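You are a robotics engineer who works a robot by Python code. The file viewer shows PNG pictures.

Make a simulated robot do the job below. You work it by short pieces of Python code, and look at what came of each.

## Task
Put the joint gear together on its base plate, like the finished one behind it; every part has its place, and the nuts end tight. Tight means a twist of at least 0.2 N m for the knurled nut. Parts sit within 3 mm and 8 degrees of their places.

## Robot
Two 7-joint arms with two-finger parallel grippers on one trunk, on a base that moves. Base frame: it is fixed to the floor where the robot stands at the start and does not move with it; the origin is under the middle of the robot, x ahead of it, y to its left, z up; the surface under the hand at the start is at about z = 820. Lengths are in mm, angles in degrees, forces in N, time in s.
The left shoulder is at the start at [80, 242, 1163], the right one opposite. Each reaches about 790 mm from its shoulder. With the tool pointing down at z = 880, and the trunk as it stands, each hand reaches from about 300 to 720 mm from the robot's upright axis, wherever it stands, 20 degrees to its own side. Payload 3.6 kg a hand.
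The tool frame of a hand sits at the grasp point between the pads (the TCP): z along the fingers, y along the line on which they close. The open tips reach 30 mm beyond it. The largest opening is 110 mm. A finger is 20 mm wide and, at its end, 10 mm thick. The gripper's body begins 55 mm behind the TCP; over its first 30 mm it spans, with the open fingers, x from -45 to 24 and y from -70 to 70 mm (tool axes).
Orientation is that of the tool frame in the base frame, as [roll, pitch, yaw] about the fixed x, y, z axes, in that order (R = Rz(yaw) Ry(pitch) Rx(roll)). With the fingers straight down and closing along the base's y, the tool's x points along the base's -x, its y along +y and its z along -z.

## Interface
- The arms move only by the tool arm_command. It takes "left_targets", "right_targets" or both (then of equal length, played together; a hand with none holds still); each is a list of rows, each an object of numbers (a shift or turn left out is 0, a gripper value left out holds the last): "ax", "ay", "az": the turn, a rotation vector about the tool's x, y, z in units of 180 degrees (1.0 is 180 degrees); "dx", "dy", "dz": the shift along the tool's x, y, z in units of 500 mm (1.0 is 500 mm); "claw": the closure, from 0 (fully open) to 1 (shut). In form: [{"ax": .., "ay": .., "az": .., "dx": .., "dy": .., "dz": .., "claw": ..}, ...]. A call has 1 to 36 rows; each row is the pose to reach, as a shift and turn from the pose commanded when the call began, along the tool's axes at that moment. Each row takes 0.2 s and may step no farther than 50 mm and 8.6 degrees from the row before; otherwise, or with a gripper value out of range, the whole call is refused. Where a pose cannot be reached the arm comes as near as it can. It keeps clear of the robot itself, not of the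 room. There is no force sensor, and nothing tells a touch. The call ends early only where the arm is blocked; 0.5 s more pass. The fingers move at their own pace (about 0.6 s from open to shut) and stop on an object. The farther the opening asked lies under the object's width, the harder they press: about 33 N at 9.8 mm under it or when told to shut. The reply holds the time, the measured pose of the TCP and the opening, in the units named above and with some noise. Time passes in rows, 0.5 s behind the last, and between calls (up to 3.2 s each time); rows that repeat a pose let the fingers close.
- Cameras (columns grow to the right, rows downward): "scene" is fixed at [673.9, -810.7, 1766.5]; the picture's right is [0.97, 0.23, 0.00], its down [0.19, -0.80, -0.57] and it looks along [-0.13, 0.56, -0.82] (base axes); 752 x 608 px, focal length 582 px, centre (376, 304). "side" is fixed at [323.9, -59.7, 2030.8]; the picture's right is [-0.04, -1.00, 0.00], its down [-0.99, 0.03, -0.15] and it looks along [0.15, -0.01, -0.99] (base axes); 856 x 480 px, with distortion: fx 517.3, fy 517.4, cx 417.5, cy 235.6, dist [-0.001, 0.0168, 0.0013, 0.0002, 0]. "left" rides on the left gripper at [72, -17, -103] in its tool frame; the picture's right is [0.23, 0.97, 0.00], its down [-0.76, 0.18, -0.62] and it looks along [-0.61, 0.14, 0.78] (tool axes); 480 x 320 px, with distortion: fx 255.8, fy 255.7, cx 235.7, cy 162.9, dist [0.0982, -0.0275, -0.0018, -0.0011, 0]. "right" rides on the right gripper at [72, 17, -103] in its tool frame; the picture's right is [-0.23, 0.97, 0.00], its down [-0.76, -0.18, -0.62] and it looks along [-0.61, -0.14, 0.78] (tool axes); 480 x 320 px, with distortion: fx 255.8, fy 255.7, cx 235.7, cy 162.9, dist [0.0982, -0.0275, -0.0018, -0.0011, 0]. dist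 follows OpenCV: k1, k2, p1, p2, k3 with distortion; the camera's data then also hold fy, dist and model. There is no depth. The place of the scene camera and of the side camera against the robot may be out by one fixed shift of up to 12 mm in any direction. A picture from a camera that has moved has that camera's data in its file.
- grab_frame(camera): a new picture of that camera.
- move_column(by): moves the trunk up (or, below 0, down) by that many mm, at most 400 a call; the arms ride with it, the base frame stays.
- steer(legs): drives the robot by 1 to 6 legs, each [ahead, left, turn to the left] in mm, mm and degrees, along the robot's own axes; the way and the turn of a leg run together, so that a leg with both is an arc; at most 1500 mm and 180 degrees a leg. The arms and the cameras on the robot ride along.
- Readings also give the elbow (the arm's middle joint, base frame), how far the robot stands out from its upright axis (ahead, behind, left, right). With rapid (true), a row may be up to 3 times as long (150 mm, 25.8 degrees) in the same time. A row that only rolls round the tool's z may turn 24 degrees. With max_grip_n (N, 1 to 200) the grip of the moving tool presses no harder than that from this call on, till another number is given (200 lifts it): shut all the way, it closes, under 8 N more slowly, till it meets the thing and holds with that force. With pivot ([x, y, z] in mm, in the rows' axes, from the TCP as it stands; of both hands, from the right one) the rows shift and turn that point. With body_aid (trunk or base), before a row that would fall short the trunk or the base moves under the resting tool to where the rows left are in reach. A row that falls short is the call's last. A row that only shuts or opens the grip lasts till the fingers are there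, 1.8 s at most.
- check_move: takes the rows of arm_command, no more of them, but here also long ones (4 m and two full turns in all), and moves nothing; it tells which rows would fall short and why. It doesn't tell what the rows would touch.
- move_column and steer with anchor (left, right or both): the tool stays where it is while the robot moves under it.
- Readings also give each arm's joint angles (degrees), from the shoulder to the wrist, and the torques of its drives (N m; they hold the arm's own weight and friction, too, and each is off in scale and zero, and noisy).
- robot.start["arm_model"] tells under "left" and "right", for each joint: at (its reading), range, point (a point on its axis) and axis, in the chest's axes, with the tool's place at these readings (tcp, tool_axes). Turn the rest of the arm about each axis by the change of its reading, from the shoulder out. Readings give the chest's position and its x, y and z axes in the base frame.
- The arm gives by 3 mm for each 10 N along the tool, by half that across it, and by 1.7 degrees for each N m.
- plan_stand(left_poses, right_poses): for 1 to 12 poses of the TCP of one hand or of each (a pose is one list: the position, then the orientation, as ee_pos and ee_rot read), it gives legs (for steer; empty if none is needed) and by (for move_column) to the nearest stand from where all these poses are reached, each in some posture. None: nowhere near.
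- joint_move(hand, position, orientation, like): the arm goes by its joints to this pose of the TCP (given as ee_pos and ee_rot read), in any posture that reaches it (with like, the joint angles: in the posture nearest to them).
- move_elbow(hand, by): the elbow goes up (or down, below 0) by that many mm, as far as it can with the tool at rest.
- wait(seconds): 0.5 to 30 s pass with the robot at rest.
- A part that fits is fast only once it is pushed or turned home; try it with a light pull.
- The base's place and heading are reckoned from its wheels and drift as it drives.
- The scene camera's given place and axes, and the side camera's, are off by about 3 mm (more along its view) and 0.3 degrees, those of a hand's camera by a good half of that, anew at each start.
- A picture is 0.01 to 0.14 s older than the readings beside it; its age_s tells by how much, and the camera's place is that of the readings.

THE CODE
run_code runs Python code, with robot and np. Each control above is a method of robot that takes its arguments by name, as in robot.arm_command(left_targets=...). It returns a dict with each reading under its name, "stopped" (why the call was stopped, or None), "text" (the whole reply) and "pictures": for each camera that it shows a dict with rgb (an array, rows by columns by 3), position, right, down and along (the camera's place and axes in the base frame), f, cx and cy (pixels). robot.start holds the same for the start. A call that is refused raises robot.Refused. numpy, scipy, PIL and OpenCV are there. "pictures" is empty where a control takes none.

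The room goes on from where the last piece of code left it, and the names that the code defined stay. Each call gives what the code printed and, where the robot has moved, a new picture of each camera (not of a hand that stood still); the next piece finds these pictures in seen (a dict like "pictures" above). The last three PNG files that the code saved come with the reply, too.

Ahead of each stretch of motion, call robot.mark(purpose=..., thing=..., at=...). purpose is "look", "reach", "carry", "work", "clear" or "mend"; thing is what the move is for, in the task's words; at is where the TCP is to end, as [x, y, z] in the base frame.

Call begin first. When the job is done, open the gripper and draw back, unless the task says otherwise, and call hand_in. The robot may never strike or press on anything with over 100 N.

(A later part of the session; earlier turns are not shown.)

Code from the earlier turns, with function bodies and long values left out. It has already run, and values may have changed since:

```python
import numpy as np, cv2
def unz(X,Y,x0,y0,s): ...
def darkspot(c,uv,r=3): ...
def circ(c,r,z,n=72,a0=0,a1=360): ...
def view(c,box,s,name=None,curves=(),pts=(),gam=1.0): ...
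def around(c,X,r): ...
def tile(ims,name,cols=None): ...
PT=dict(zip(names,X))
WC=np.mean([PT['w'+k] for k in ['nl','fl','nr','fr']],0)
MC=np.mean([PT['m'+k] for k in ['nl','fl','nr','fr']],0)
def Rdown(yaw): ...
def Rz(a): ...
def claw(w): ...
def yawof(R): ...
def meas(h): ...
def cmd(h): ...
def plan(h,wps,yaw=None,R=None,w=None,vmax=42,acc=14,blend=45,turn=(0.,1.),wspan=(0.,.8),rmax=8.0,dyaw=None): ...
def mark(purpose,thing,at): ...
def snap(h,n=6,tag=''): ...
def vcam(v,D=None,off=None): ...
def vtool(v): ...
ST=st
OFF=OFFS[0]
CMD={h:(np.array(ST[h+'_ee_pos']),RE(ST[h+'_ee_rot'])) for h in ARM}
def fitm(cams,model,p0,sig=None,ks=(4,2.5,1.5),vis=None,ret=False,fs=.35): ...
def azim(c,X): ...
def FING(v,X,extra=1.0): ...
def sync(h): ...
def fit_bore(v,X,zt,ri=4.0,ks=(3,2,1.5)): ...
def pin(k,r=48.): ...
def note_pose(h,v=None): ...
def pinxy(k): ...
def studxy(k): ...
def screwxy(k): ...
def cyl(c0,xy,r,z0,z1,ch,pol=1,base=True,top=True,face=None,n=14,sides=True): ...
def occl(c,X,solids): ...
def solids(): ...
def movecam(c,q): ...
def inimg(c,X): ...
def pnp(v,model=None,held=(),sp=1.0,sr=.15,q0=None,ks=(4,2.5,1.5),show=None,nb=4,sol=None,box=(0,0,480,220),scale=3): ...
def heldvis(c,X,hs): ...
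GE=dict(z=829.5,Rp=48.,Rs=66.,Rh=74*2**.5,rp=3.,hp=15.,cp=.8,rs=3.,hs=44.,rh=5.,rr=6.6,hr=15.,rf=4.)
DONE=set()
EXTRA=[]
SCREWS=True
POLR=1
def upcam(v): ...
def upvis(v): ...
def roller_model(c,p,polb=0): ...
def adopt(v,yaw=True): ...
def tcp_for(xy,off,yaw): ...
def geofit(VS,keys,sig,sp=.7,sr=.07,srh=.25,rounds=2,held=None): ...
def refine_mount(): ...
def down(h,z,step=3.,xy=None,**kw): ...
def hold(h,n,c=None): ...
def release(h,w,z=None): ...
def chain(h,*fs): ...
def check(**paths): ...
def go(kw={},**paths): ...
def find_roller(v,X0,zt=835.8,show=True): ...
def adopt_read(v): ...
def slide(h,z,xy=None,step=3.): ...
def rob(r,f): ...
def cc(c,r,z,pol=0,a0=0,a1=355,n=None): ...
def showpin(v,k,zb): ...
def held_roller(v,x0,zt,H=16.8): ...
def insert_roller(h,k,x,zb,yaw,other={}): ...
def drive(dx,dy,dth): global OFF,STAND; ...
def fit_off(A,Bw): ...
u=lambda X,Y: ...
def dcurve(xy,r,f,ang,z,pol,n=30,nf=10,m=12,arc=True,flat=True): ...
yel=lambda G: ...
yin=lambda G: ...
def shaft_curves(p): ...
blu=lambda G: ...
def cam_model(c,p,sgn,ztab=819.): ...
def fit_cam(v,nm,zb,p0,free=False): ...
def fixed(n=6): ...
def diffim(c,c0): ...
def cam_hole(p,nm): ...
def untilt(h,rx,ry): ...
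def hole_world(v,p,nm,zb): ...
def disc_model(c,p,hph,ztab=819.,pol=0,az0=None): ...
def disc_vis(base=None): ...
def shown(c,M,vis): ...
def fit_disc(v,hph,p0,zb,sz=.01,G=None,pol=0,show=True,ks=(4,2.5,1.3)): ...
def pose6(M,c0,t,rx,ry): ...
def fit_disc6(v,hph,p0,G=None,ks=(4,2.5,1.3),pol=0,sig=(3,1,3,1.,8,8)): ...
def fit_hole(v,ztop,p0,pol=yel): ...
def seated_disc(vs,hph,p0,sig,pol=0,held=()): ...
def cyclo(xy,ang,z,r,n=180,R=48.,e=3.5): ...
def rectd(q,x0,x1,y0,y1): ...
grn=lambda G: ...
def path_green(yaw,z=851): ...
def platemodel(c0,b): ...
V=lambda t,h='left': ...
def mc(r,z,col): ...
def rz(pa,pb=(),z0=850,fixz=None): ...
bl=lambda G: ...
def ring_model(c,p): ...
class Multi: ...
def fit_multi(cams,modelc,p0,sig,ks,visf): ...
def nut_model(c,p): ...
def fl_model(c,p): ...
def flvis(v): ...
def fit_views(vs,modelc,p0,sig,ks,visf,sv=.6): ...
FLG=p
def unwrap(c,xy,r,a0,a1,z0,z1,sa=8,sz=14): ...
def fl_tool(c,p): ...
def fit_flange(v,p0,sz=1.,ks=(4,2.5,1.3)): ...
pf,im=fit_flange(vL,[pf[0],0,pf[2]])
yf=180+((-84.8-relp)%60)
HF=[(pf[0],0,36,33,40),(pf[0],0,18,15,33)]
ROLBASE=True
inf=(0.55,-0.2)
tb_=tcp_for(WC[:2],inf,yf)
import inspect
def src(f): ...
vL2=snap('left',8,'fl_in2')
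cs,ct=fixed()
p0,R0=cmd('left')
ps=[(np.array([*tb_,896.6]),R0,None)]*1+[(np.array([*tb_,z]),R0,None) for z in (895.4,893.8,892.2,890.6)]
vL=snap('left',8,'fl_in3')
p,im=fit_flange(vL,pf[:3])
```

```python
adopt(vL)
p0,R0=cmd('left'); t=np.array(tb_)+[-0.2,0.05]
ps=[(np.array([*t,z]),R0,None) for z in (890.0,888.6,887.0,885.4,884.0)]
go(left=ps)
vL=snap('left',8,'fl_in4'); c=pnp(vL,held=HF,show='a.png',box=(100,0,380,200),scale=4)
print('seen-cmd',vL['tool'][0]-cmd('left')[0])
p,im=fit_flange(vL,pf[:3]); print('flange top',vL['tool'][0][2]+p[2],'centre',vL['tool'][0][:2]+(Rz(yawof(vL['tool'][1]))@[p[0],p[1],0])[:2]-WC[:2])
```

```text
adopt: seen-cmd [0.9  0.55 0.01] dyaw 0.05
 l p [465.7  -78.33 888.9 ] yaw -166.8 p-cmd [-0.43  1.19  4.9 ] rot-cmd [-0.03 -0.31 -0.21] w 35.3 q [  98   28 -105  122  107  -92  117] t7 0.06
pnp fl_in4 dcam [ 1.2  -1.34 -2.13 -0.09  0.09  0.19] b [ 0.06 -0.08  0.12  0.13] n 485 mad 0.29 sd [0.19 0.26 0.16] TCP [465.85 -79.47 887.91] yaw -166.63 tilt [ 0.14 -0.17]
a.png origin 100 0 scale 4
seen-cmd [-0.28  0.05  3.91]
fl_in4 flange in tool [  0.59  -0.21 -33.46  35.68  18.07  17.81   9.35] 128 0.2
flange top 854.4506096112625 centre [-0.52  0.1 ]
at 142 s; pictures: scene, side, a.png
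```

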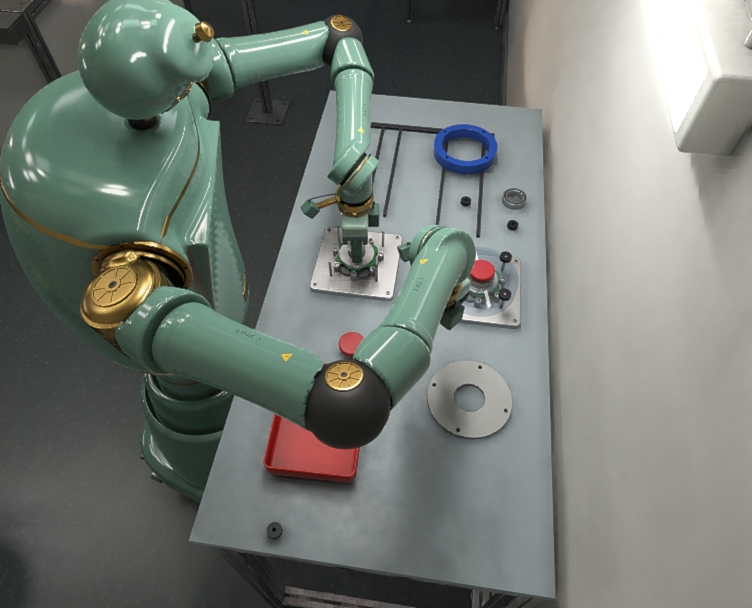

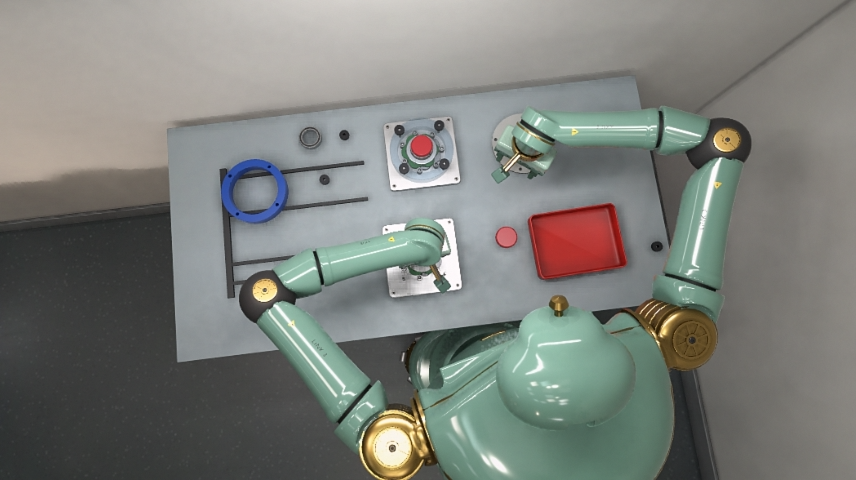

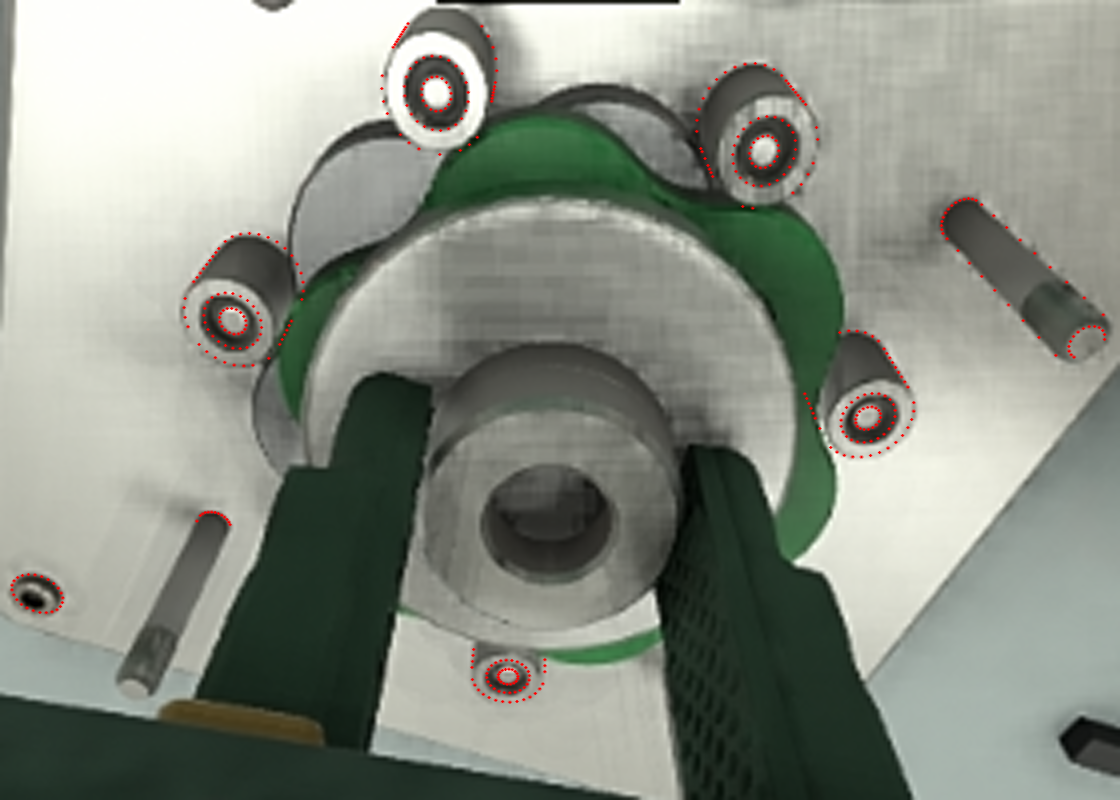

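```python
p0,R0=cmd('left')
mark('clear','output flange',[480,-60,950])
ps=chain('left',lambda:release('left',50,887.0),lambda:plan('left',[[p0[0],p0[1],925],[480,-60,950]],w=70,wspan=(.4,1),blend=20,vmax=30))
go(left=ps)
vL=snap('left',8,'fl_done'); EXTRA[:]=[(WC[:2],35.6,847,854.5),(WC[:2],18,854,873)]
c=pnp(vL,show='a.png',box=(100,0,400,220),scale=4,sp=2)
```

```text
l p [479.64 -59.76 951.7 ] yaw -166.9 p-cmd [-0.36  0.24  1.7 ] rot-cmd [ 0.02 -0.1  -0.31] w 70.1 q [ 106   32 -102  122  120  -96  113] t7 0.09
pnp fl_done dcam [-0.15 -0.85 -2.11 -0.04 -0.05  0.15] b [-0.   -0.06  0.07  0.03] n 529 mad 0.25 sd [0.38 0.36 0.24] TCP [478.64 -59.5  950.5 ] yaw -166.74 tilt [ 0.05 -0.04]
a.png origin 100 0 scale 4
at 144 s; pictures: scene, left, side, a.png
```

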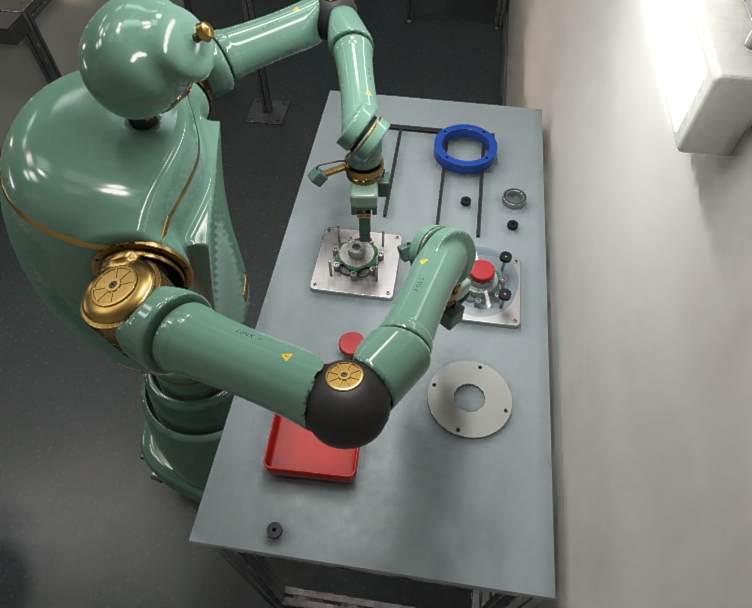

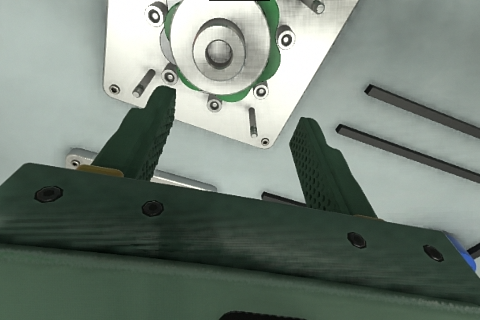

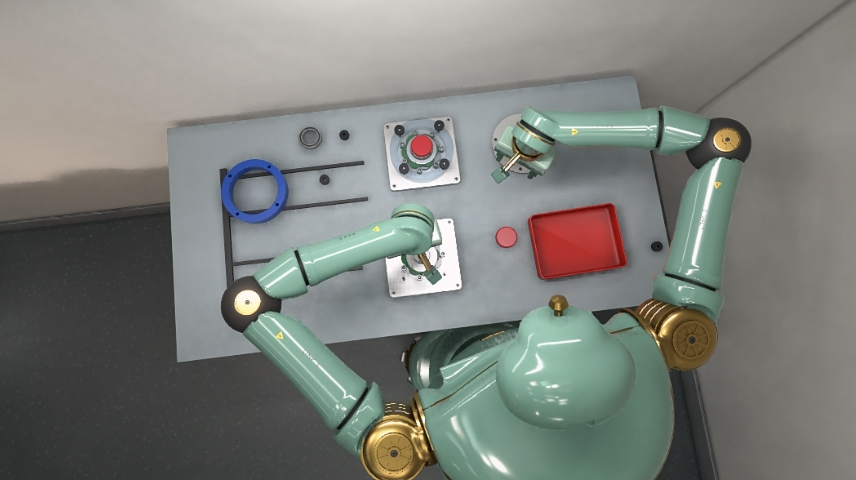

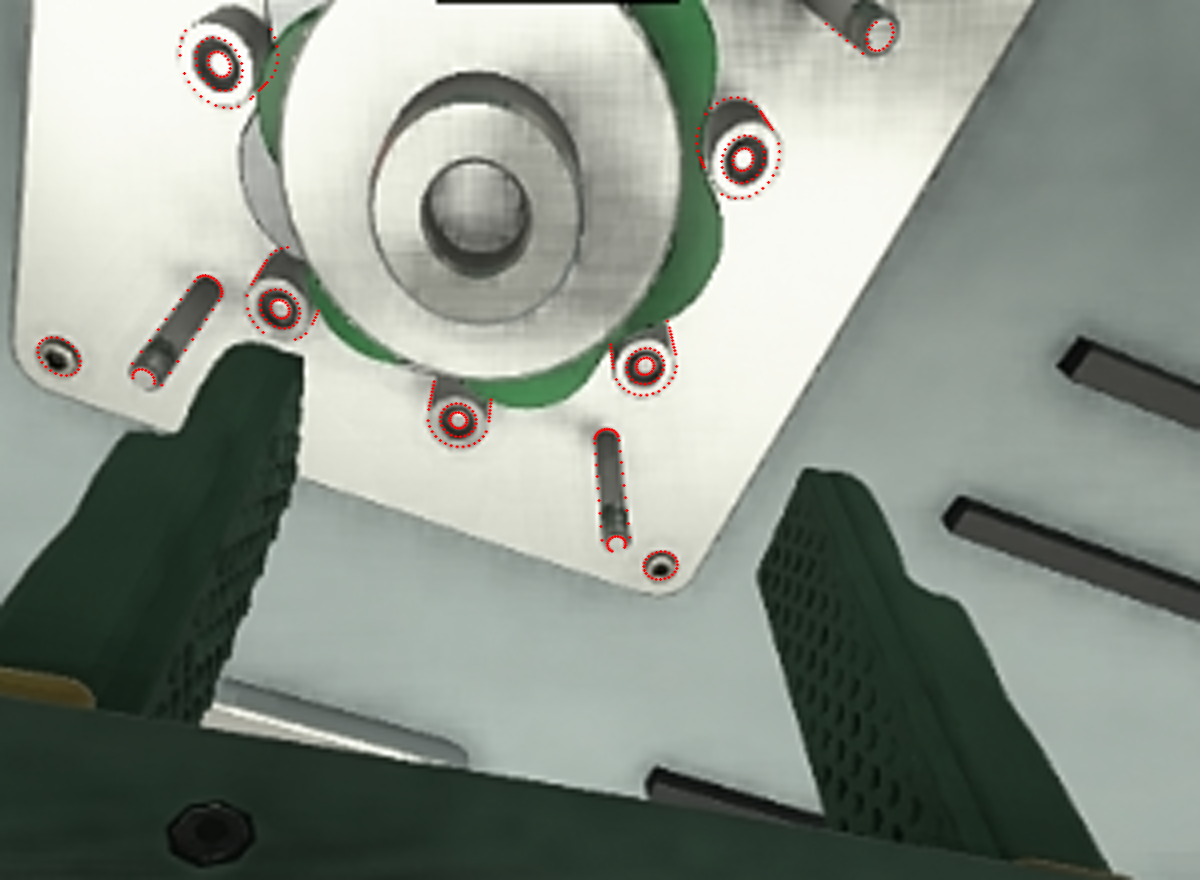

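```python
c=vL['cam']
def flw(c,p):
    x,y,zt,Rf,rb,hb,rh=p; az=azim(c,[x,y]); xy=(x,y)
    return [cc(xy,Rf-.1,zt-.4,0,az+60,az+300,60),cc(xy,18.07,zt,1,az-50,az+50,20),cc(xy,rb,zt+hb-.6,0,az+120,az+240,24),cc(xy,rh,zt+hb,1,0,350,36),cc(xy,rb-.6,zt+hb,-1,az-50,az+50,20)]
p,i=fitm([c],lambda p:flw(c,p),[*WC[:2],854.3,35.68,17.8,18.39,9.33],[2,2,2,.05,.2,.2,.1],(3,2,1.3),vis=lambda c,X,j:inimg(c,X)&FING(vL,X,1.5),ret=True)
print(p,p[:2]-WC[:2],i['mad'],i['n']); FW=p
im=view(c,(150,0,290,110),7,'a.png',[m[0] for m in flw(c,p)])
cs,ct=fixed(10)
ims=[]
for cam,r in((cs,42),(ct,42)):
    for C in (WC,MC):
        ims.append(view(cam,around(cam,[C[0],C[1],850],r),7,None,[circ(C,35.6,854.4,48),circ(C,18,872.7,30)] if 0 else []))
tile(ims,'b.png',2)
```

```text
[465.29 -79.48 853.53  35.66  17.73  18.5    9.34] [-0.45  0.03] 0.15587967023825255 160
a.png origin 150 0 scale 7
at 144 s; pictures: a.png, b.png
```

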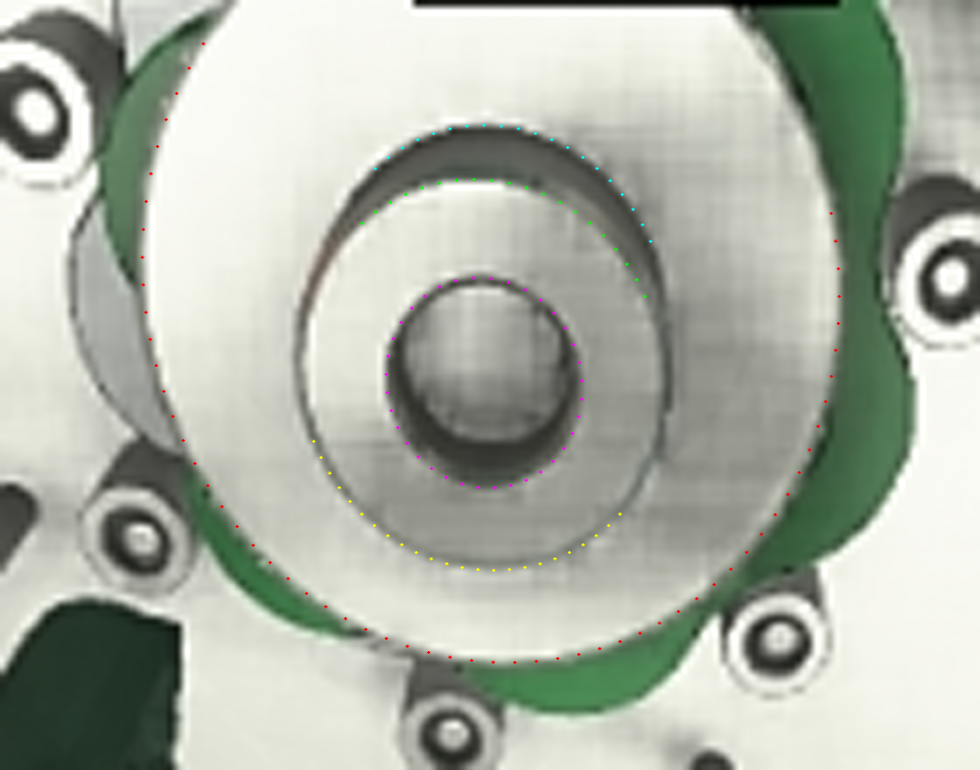

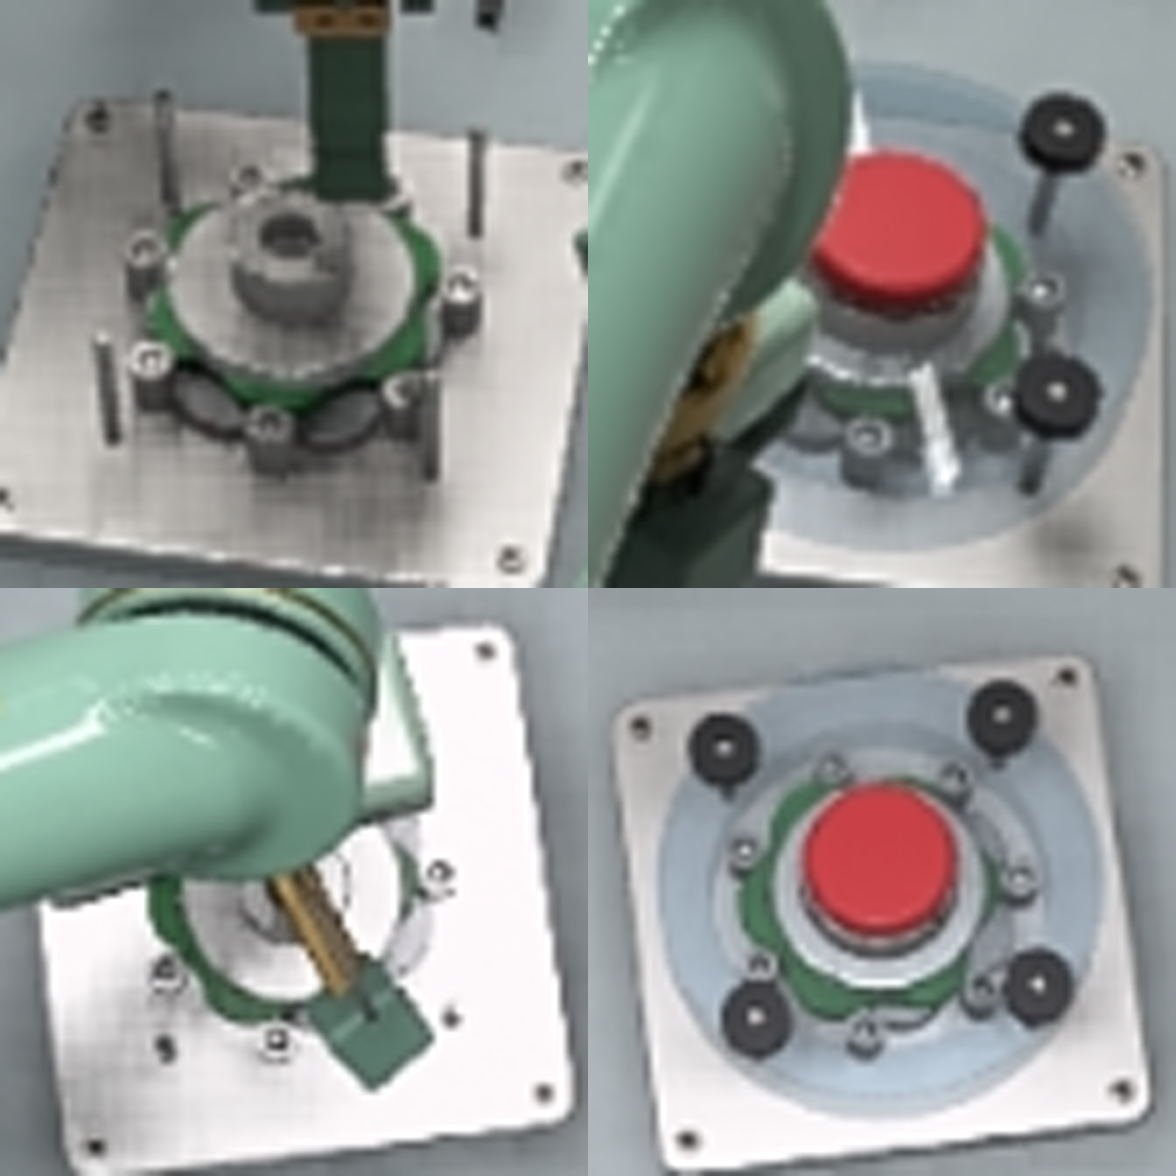

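```python
adopt(vL)
print(PT['bearing'] if 'bearing' in PT else [k for k in PT])
mark('reach','bearing',[765,179,851])
drive(-24,145,-27)
print(ST['text'])
vL=snap('left',8,'L_after_drive'); vR=snap('right',8,'R_after_drive')
```

```text
adopt: seen-cmd [-1.36  0.5   0.5 ] dyaw -0.13
[765.17 178.95 830.47]
base [112.8, -130.9, -8.6] chest [171.7, -139.3, 1166.1]
 l p [518.36 -97.65 950.5 ] yaw 165.8 p-cmd [ 0.72 -0.84 -0.  ] rot-cmd [ 0.07 -0.12 -0.28] w 70.1 q [ 106   32 -102  122  120  -96  113] t7 0.03
 r p [ 562.66 -381.04  955.6 ] yaw 120.4 p-cmd [-2.03 -0.9   0.6 ] rot-cmd [-0.02  0.22 -0.42] w 66.7 q [ 112   39 -109  106 -111   92  -92] t7 -0.11
clock: 146.0
left_ee_pos: [516.0, -93.3, 950.5]
left_ee_rot: [179.9, 0.1, 165.9]
left_gripper_width: 70.1
left_joint angles: [106.4, 31.6, -101.7, 121.5, 119.7, -95.9, 113.1]
left_joint torques: [11.38, -0.6, 6.8, 0.34, -0.04, 0.0, 0.03]
left_elbow: [523.8, 192.1, 1190.1]
right_ee_pos: [560.9, -376.6, 955.6]
right_ee_rot: [-179.8, -0.1, 120.5]
right_gripper_width: 66.7
right_joint angles: [111.7, 39.4, -108.7, 106.4, -111.1, 92.0, -92.0]
right_joint torques: [15.7, -1.86, 6.43, -0.76, -0.03, -0.01, -0.11]
right_elbow: [377.6, -594.4, 1209.6]
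trunk travel left (down, up): [-280.0, 483.0]
robot x, y, heading: [112.8, -130.9, -8.6]
stands out: [539.0, 315.0, 446.0, 489.0]
chest position: [171.7, -139.3, 1166.1]
chest axes: [[0.9746, -0.1497, -0.1667], [0.1518, 0.9884, -0.0002], [0.1648, -0.0252, 0.986]]
at 146 s; pictures: scene, right, left, side
```

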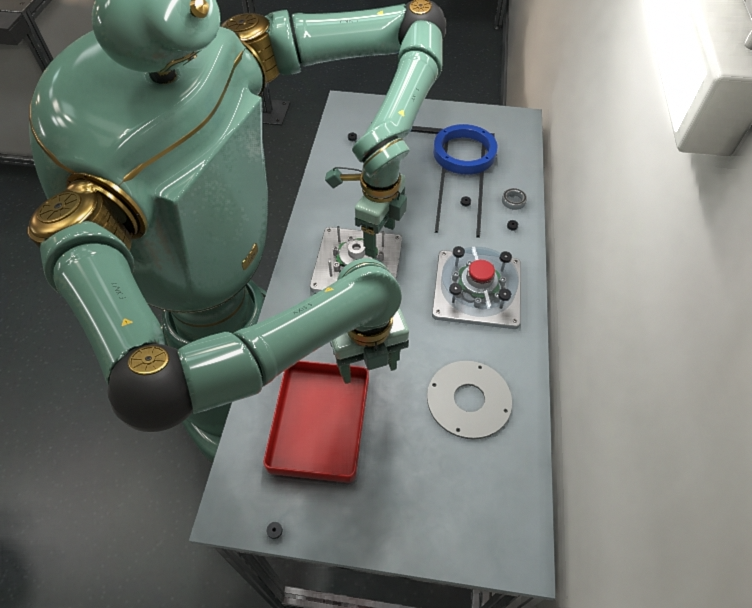

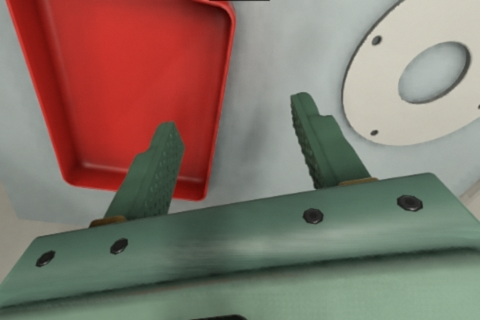

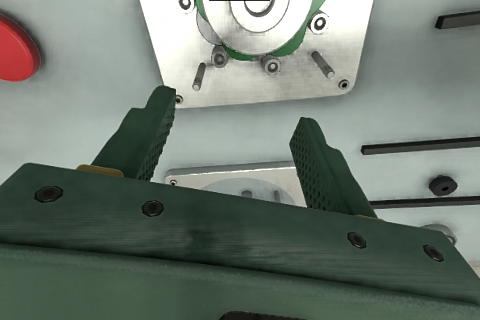

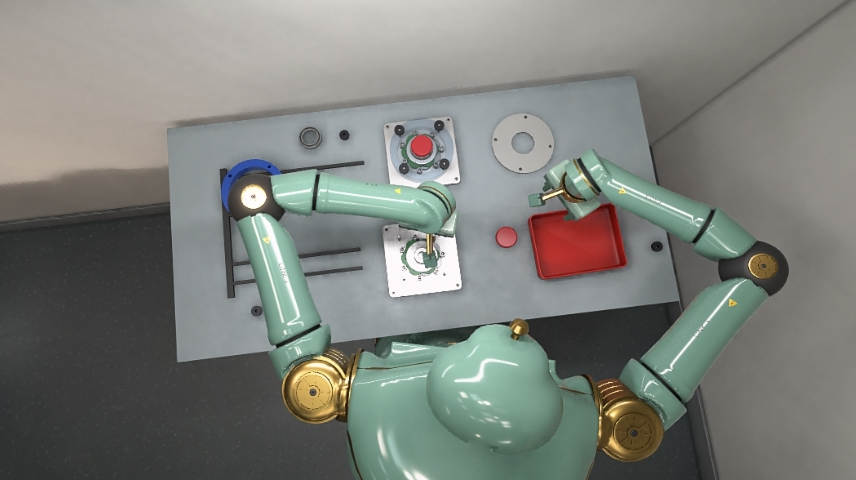

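```python
print({k:np.round(v,1).tolist() for k,v in PT.items()})
cL=vcam(vL); cR=vcam(vR)
im1=view(cL,(140,0,400,130),4,None,[m[0] for m in platemodel(cL,np.zeros(4))])
im2=view(cR,(330,0,480,160),4,None,[],pts=[PT[k] for k in PT if k.startswith('c') and k[1:].isdigit()])
tile([im1,im2],'a.png',1)
```

```text
{'wnl': [384.7, -10.4, 831.1], 'wfl': [532.2, 1.8, 831.1], 'wnr': [397.1, -158.0, 831.1], 'wfr': [544.7, -145.7, 831.1], 'mnl': [636.4, -19.6, 831.1], 'mfl': [784.1, -7.1, 831.1], 'mnr': [648.9, -166.9, 831.1], 'mfr': [796.1, -154.8, 831.1], 'c0': [744.5, -267.1, 824.2], 'c1': [669.0, -321.8, 824.2], 'c2': [723.2, -397.4, 824.2], 'c3': [799.1, -343.1, 824.2], 'b0': [577.1, 343.1, 852.9], 'b1': [668.5, 362.2, 852.9], 'b2': [687.6, 270.8, 852.9], 'b3': [596.6, 252.0, 852.9], 'rolA': [352.6, 81.6, 835.1], 'rolB': [550.6, 51.8, 835.1], 'rolC': [620.0, 62.5, 835.1], 'rolD': [664.9, 34.3, 835.1], 'rolE': [631.5, -576.4, 835.1], 'rolF': [519.0, -598.1, 835.1], 'rolG': [400.8, -583.7, 835.1], 'nutA': [355.3, 303.5, 830.8], 'nutB': [658.9, 146.2, 830.8], 'nutC': [768.4, 97.5, 830.8], 'nutD': [471.1, -626.7, 830.8], 'flange': [381.6, 167.1, 857.7], 'bearing': [765.2, 178.9, 830.5], 'cap': [505.6, -278.5, 832.7], 'mcap': [718.5, -88.0, 881.0], 'mn0': [667.7, -45.6, 873.8], 'mn1': [760.7, -37.9, 873.3], 'mn2': [768.3, -130.7, 874.1], 'mn3': [675.7, -138.6, 873.7], 'mr0': [721.4, -135.7, 844.3], 'mr1': [763.2, -73.0, 843.8], 'mr2': [669.5, -81.7, 844.5], 'tnl': [249.3, 483.9, 813.3], 'tfl': [806.1, 530.5, 816.1], 'tfr': [904.1, -624.3, 814.1]}
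at 146 s; pictures: a.png
```

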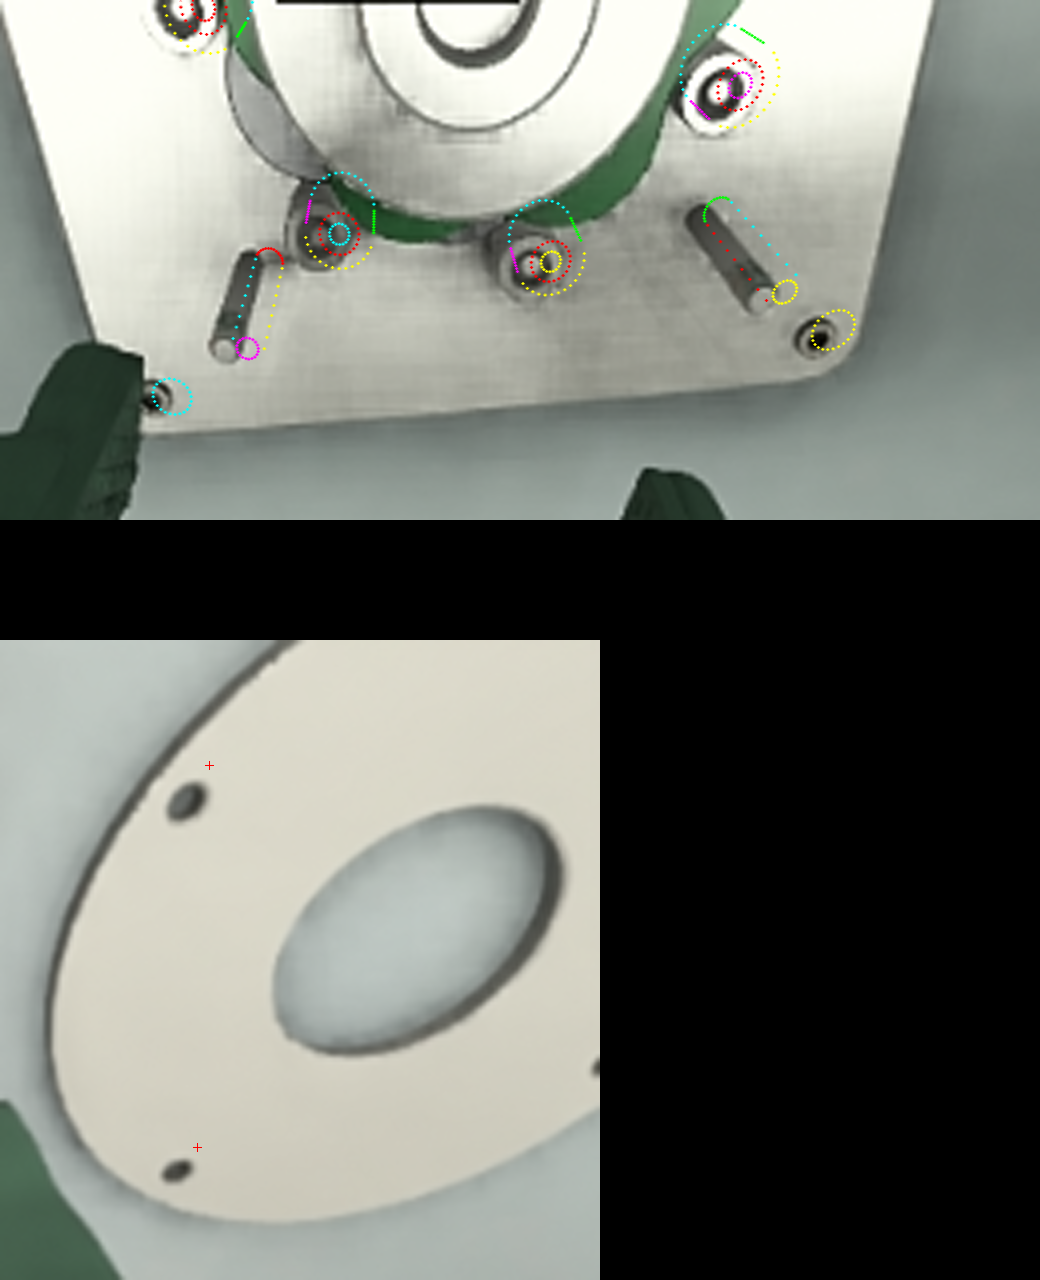

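```python
A=[];B=[]
for (X,Y),t,z in [((226,349),studxy(0),875.7),((763,300),studxy(1),875.7),((318,236),pinxy(1),846.8),((530,267),pinxy(2),846.8),((718,92),pinxy(3),846.8),((184,8),pinxy(0),846.8)]:
    a=cL.onz(unz(X,Y,140,0,4),z); A.append(a); B.append([*t,z]); print((np.array([*t,z])-a).round(1))
CC0=np.array([735.9,-334.1])
hs=[CC0+66*np.array([np.cos(np.radians(a)),np.sin(np.radians(a))]) for a in (170.8,260.8)]
for (X,Y),t in [((187,802-640),hs[0]),((177,1170-640),hs[1])]:
    a=cR.onz(darkspot(cR,unz(X,Y,330,0,4),5),822.5); A.append(a); B.append([*t,822.5]); print((np.array([*t,822.5])-a).round(1))
o=fit_off(A,B)
```

```text
[-0.2  3.8  0. ]
[-1.3  3.3  0. ]
[-0.4  4.   0. ]
[-1.   3.9  0. ]
[-0.9  3.6  0. ]
[-0.2  3.2  0. ]
[0.4 5.2 0. ]
[1.1 6.3 0. ]
offset [ 1.58 -0.68  0.28] res [-0.4  0.1  0.1  0.6 -0.2 -0.2  0.1 -0.  -0.2  0.1 -0.3  0.4  0.5 -0.2  0.4 -1. ]
at 146 s; pictures: none, as the robot has not moved
```

```python
OFF[:]=o
c=pnp(vL,sp=1.5); adopt(vL)
CMD['right']=(np.array(ST['right_ee_pos'])-[0,0,.7],Rdown(120.6))
cs,ct=fixed(10)
def brg(c,p):
    x,y,Ro,Ri,zb,zt=p; az=azim(c,[x,y]); xy=(x,y)
    return [cc(xy,Ro,zb,0,az-70,az+70,24),cc(xy,Ro,zt,0,az+100,az+260,24),cc(xy,Ri,zt,0,az-70,az+70,24)]
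ims=[view(cam,around(cam,[765.2,178.9,826],22),12,None,[m[0] for m in brg(cam,[765.2,178.9,25,17.5,819,831])]) for cam in (cs,ct)]
tile(ims,'a.png')
BX=np.array([765.2,178.9])
mark('reach','bearing',[*BX,851.5])
ps=plan('left',[[BX[0]-25,BX[1]-28,935],[BX[0],BX[1],885]],yaw=185,w=72,turn=(0,.8))
go(left=ps)
vB=snap('left',8,'brg_hover'); c=vcam(vB)
view(c,around(c,[*BX,826],70),6,'b.png',[m[0] for m in brg(c,[*BX,25,17.5,819,831])])
```

```text
pnp L_after_drive dcam [ 0.46  0.15 -0.9  -0.02  0.03  0.01] b [ 0.02 -0.07  0.08  0.08] n 390 mad 0.25 sd [0.41 0.4  0.25] TCP [516.66 -93.15 950.37] yaw 166.40 tilt [-0.08  0.07]
adopt: seen-cmd [-0.27 -0.25 -0.13] dyaw -0.06
 l p [765.32 180.47 886.3 ] yaw -175.4 p-cmd [0.12 1.57 1.3 ] rot-cmd [-0.42  0.17 -0.42] w 71.2 q [ 92  46 -95  59 119 -94  55] t7 0.09
b.png origin 165 30 scale 6
at 149 s; pictures: scene, left, side, a.png, b.png
```

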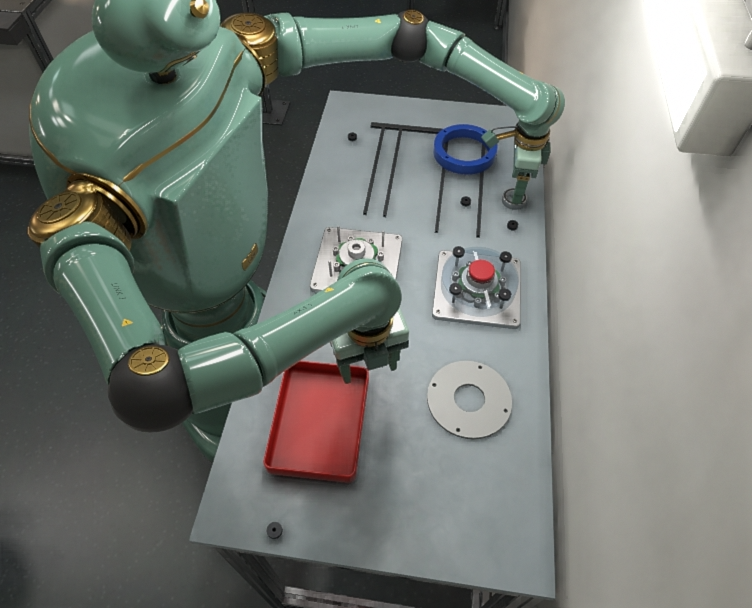

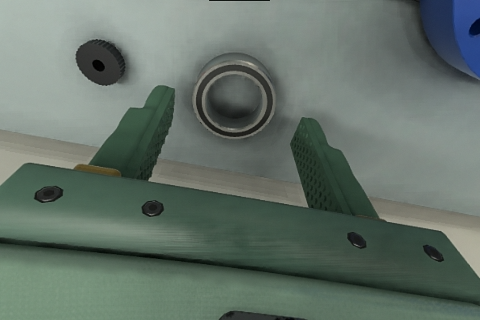

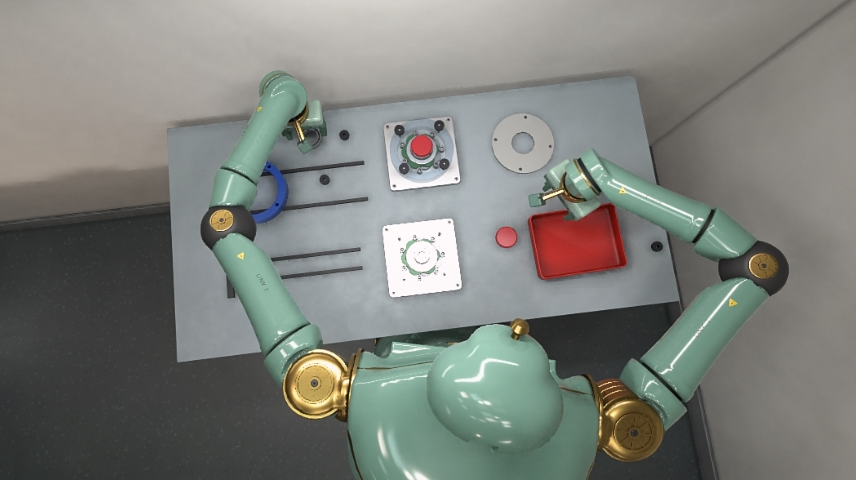

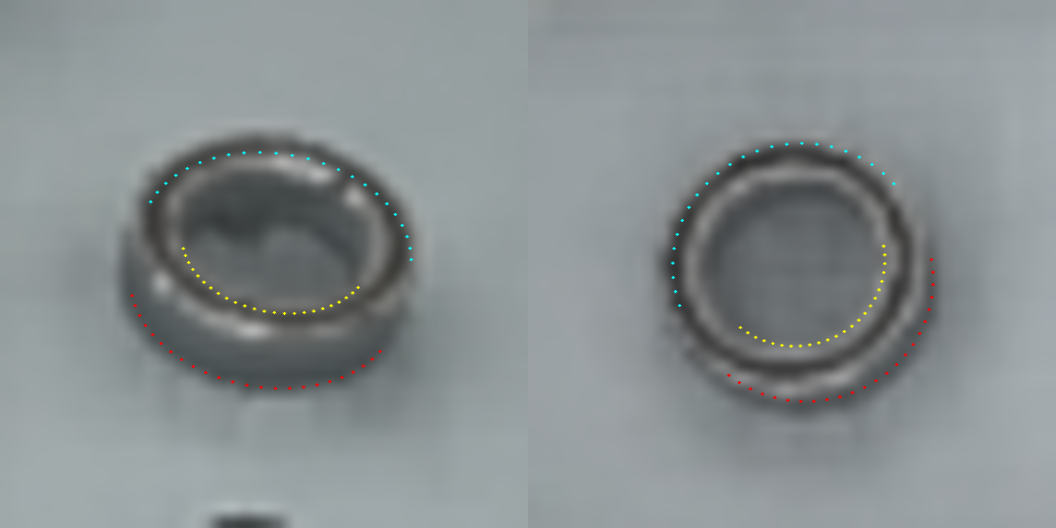

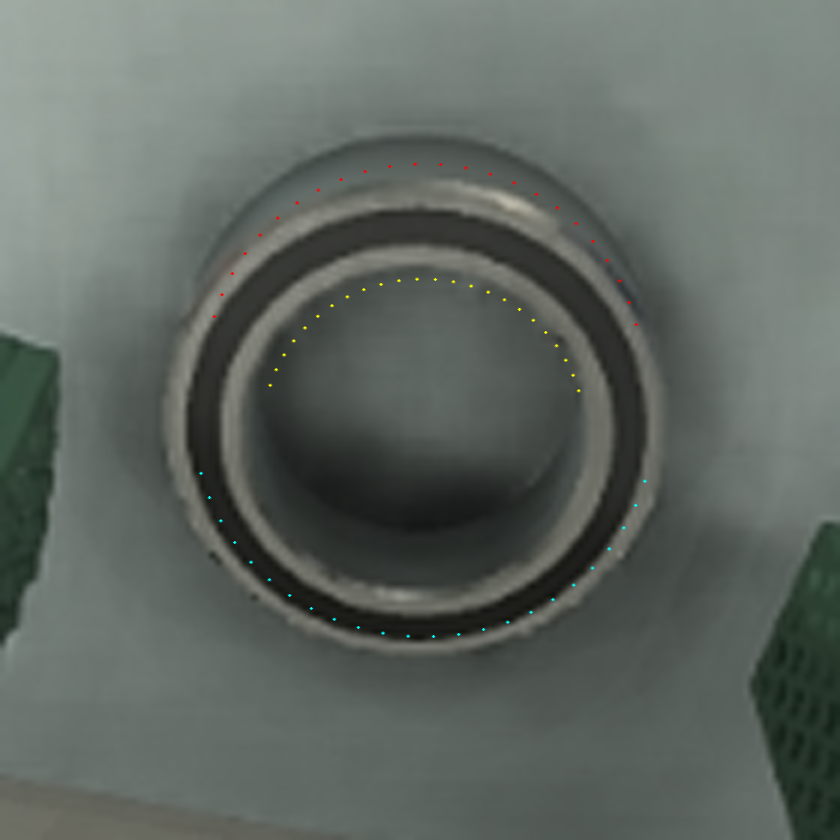

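```python
def brg(c,p):
    x,y,zt,r1,r2,Ro,Ri,zb=p; az=azim(c,[x,y]); xy=(x,y)
    return [cc(xy,r1,zt,-1,0,352,45),cc(xy,r2,zt,1,0,352,45),cc(xy,Ro,zb,1,az-60,az+60,24),cc(xy,Ro,zt-.5,0,az+110,az+250,24),cc(xy,Ri,zt-.5,1,az+60,az+100,8),cc(xy,Ri,zt-.5,1,az-100,az-60,8),cc(xy,Ri,zb,0,az+140,az+220,12)]
p,i=fitm([c],lambda p:brg(c,p),[764.5,178.3,833,21,25,27,18,819],[3,3,2,2,2,2,2,.3],(4,2.5,1.3),ret=True); print(p,i['mad'],i['n']); BG=p
view(c,around(c,[*BX,826],55),8,'b.png',[m[0] for m in brg(c,p)])
# same model in the fixed cameras
def brg2(c,p): return brg(c,[p[0],p[1],p[2],*BG[3:]])[:3]
p2,i=fitm([cs,ct],lambda p:brg2(cs,p),[765,179,833],[3,3,3],(1.5,1),ret=True,vis=lambda c,X,j:np.full(len(X),j<2)); print(p2,i['mad'])
view(c,around(c,[768.4,97.5,826],32),12,'a.png')
```

```text
[761.54 177.   840.83  20.08  23.46  23.81  17.91 818.82] 0.11009279544717643 152
b.png origin 180 45 scale 8
[764.27 179.05 834.83] 0.34607609714951654
a.png origin 73 31 scale 12
at 149 s; pictures: b.png, a.png
```

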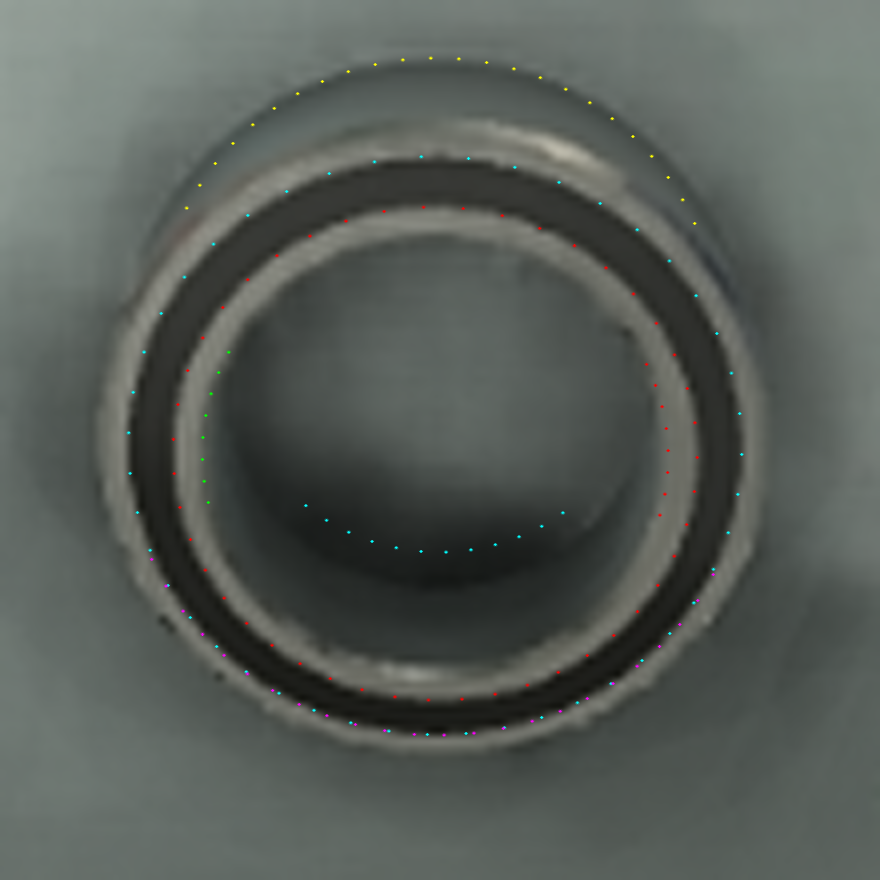

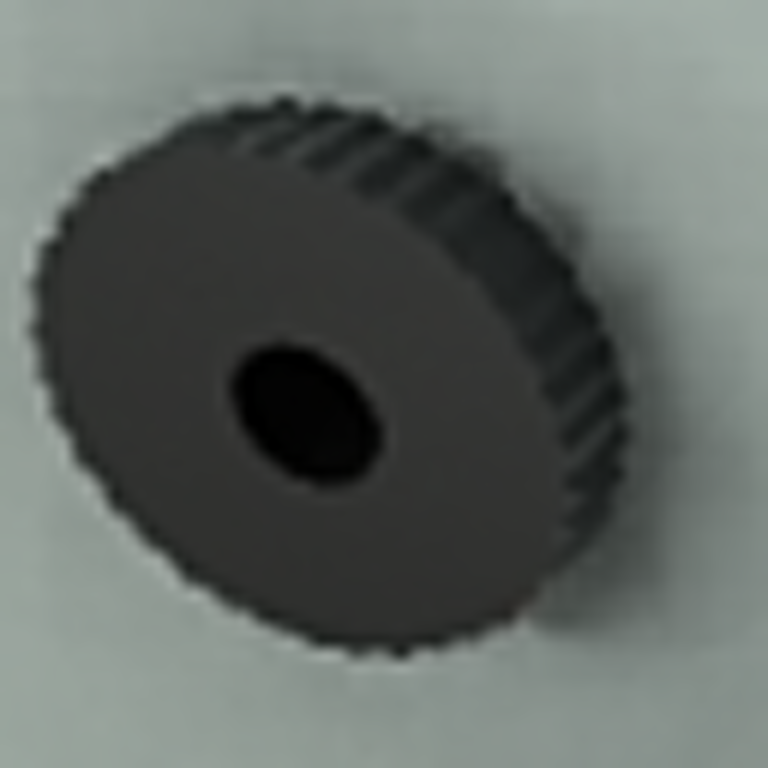

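```python
def brg(c,p):
    x,y,zt,r1,r2,Ro,Ri,zb=p; az=azim(c,[x,y]); xy=(x,y)
    return [cc(xy,r1,zt,-1,0,352,45),cc(xy,r2,zt,1,0,352,45),cc(xy,Ro,zb+.3,1,az-60,az+60,24),cc(xy,Ro,zt-.4,-1,az+100,az+260,30),cc(xy,Ri,zt-.4,1,az-80,az+80,24)]
p,i=fitm([c],lambda p:brg(c,p),[764.,178,834,21,24.5,26.6,18,819],[3,3,2,2,2,2,2,.3],(3,2,1.3),ret=True); print(p,i['mad'],i['n']); BG=p
view(c,around(c,[*BX,826],55),8,'b.png',[m[0] for m in brg(c,p)])
print(vtool(vB)[0],meas('left')[0],cmd('left')[0])
```

```text
[763.91 177.73 835.62  20.79  24.29  26.41  18.74 818.97] 0.0963863417456976 168
b.png origin 180 45 scale 8
[763.7  179.52 884.57] [765.32 180.47 886.3 ] [765.2 178.9 885. ]
at 149 s; pictures: b.png
```

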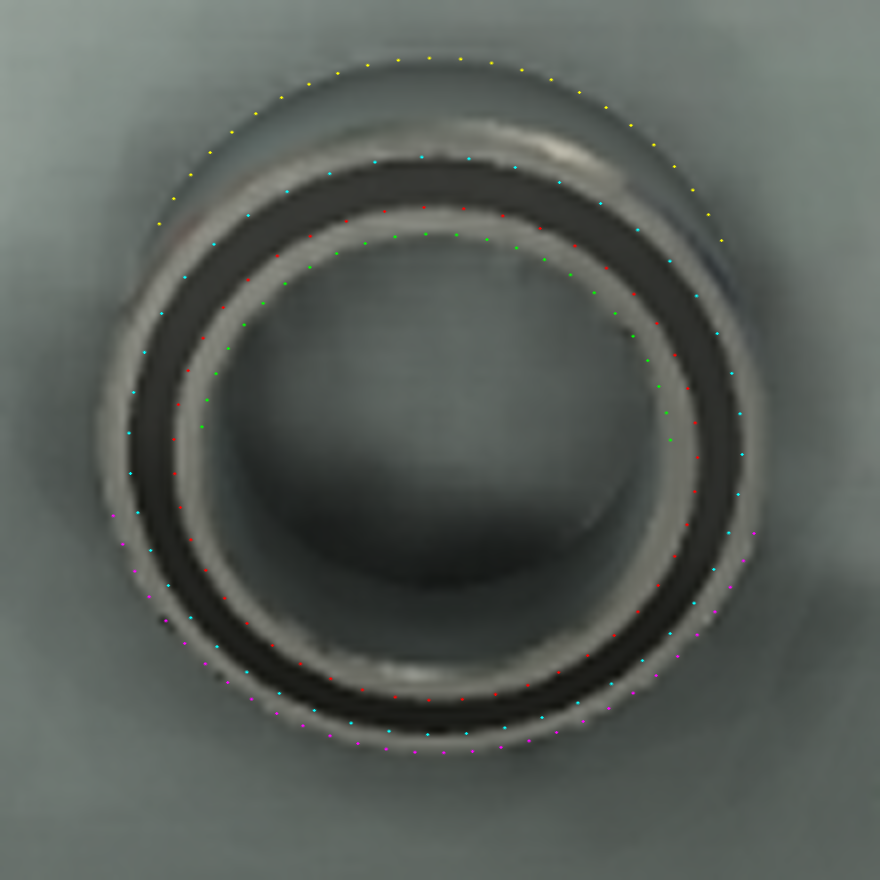

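```python
adopt_read(vB)
ps=chain('left',lambda:plan('left',[[BG[0],BG[1],868],[BG[0],BG[1],855]],w=62,wspan=(0,.6),vmax=14,acc=6,blend=6),lambda:hold('left',1),lambda:hold('left',1,claw(40)))
go(left=ps)
vB2=snap('left',8,'brg_grip'); cu=upcam(vB2); bv=upvis(vB2)
def brg_t(c,p): return brg(c,[p[0],p[1],p[2],BG[3]*p[3],BG[4]*p[3],BG[5]*p[3],BG[6]*p[3],p[2]-p[4]])
def fit_brg(v,p0,sz=2.,ss=.02):
    cu=upcam(v); bv=upvis(v)
    p,i=fitm([cu],lambda p:brg_t(cu,p),p0,[3,3,sz,ss,1.],(4,2.5,1.3),vis=lambda c,X,j:inimg(c,X)&bv(c,X,j,1.),ret=True)
    print(v['tag'],'bearing in tool',p,p[3],i['n'],round(i['mad'],2)); return p,view(cu,around(cu,[p[0],p[1],p[2]-3],75),5,None,[m[0] for m in brg_t(cu,p)],gam=.8)
pb,im=fit_brg(vB2,[0,0,-19.5,1,16.6]); tile([im],'a.png')
```

```text
l p [766.34 177.78 857.2 ] yaw -175.1 p-cmd [2.43 0.04 2.2 ] rot-cmd [-0.18 -0.22  0.01] w 52.8 q [ 89  44 -94  57 117 -90  53] t7 -0.01
brg_grip bearing in tool [  0.43   0.16 -19.78   1.    16.53] 0.9981015746784804 163 0.11
at 152 s; pictures: scene, left, side, a.png
```

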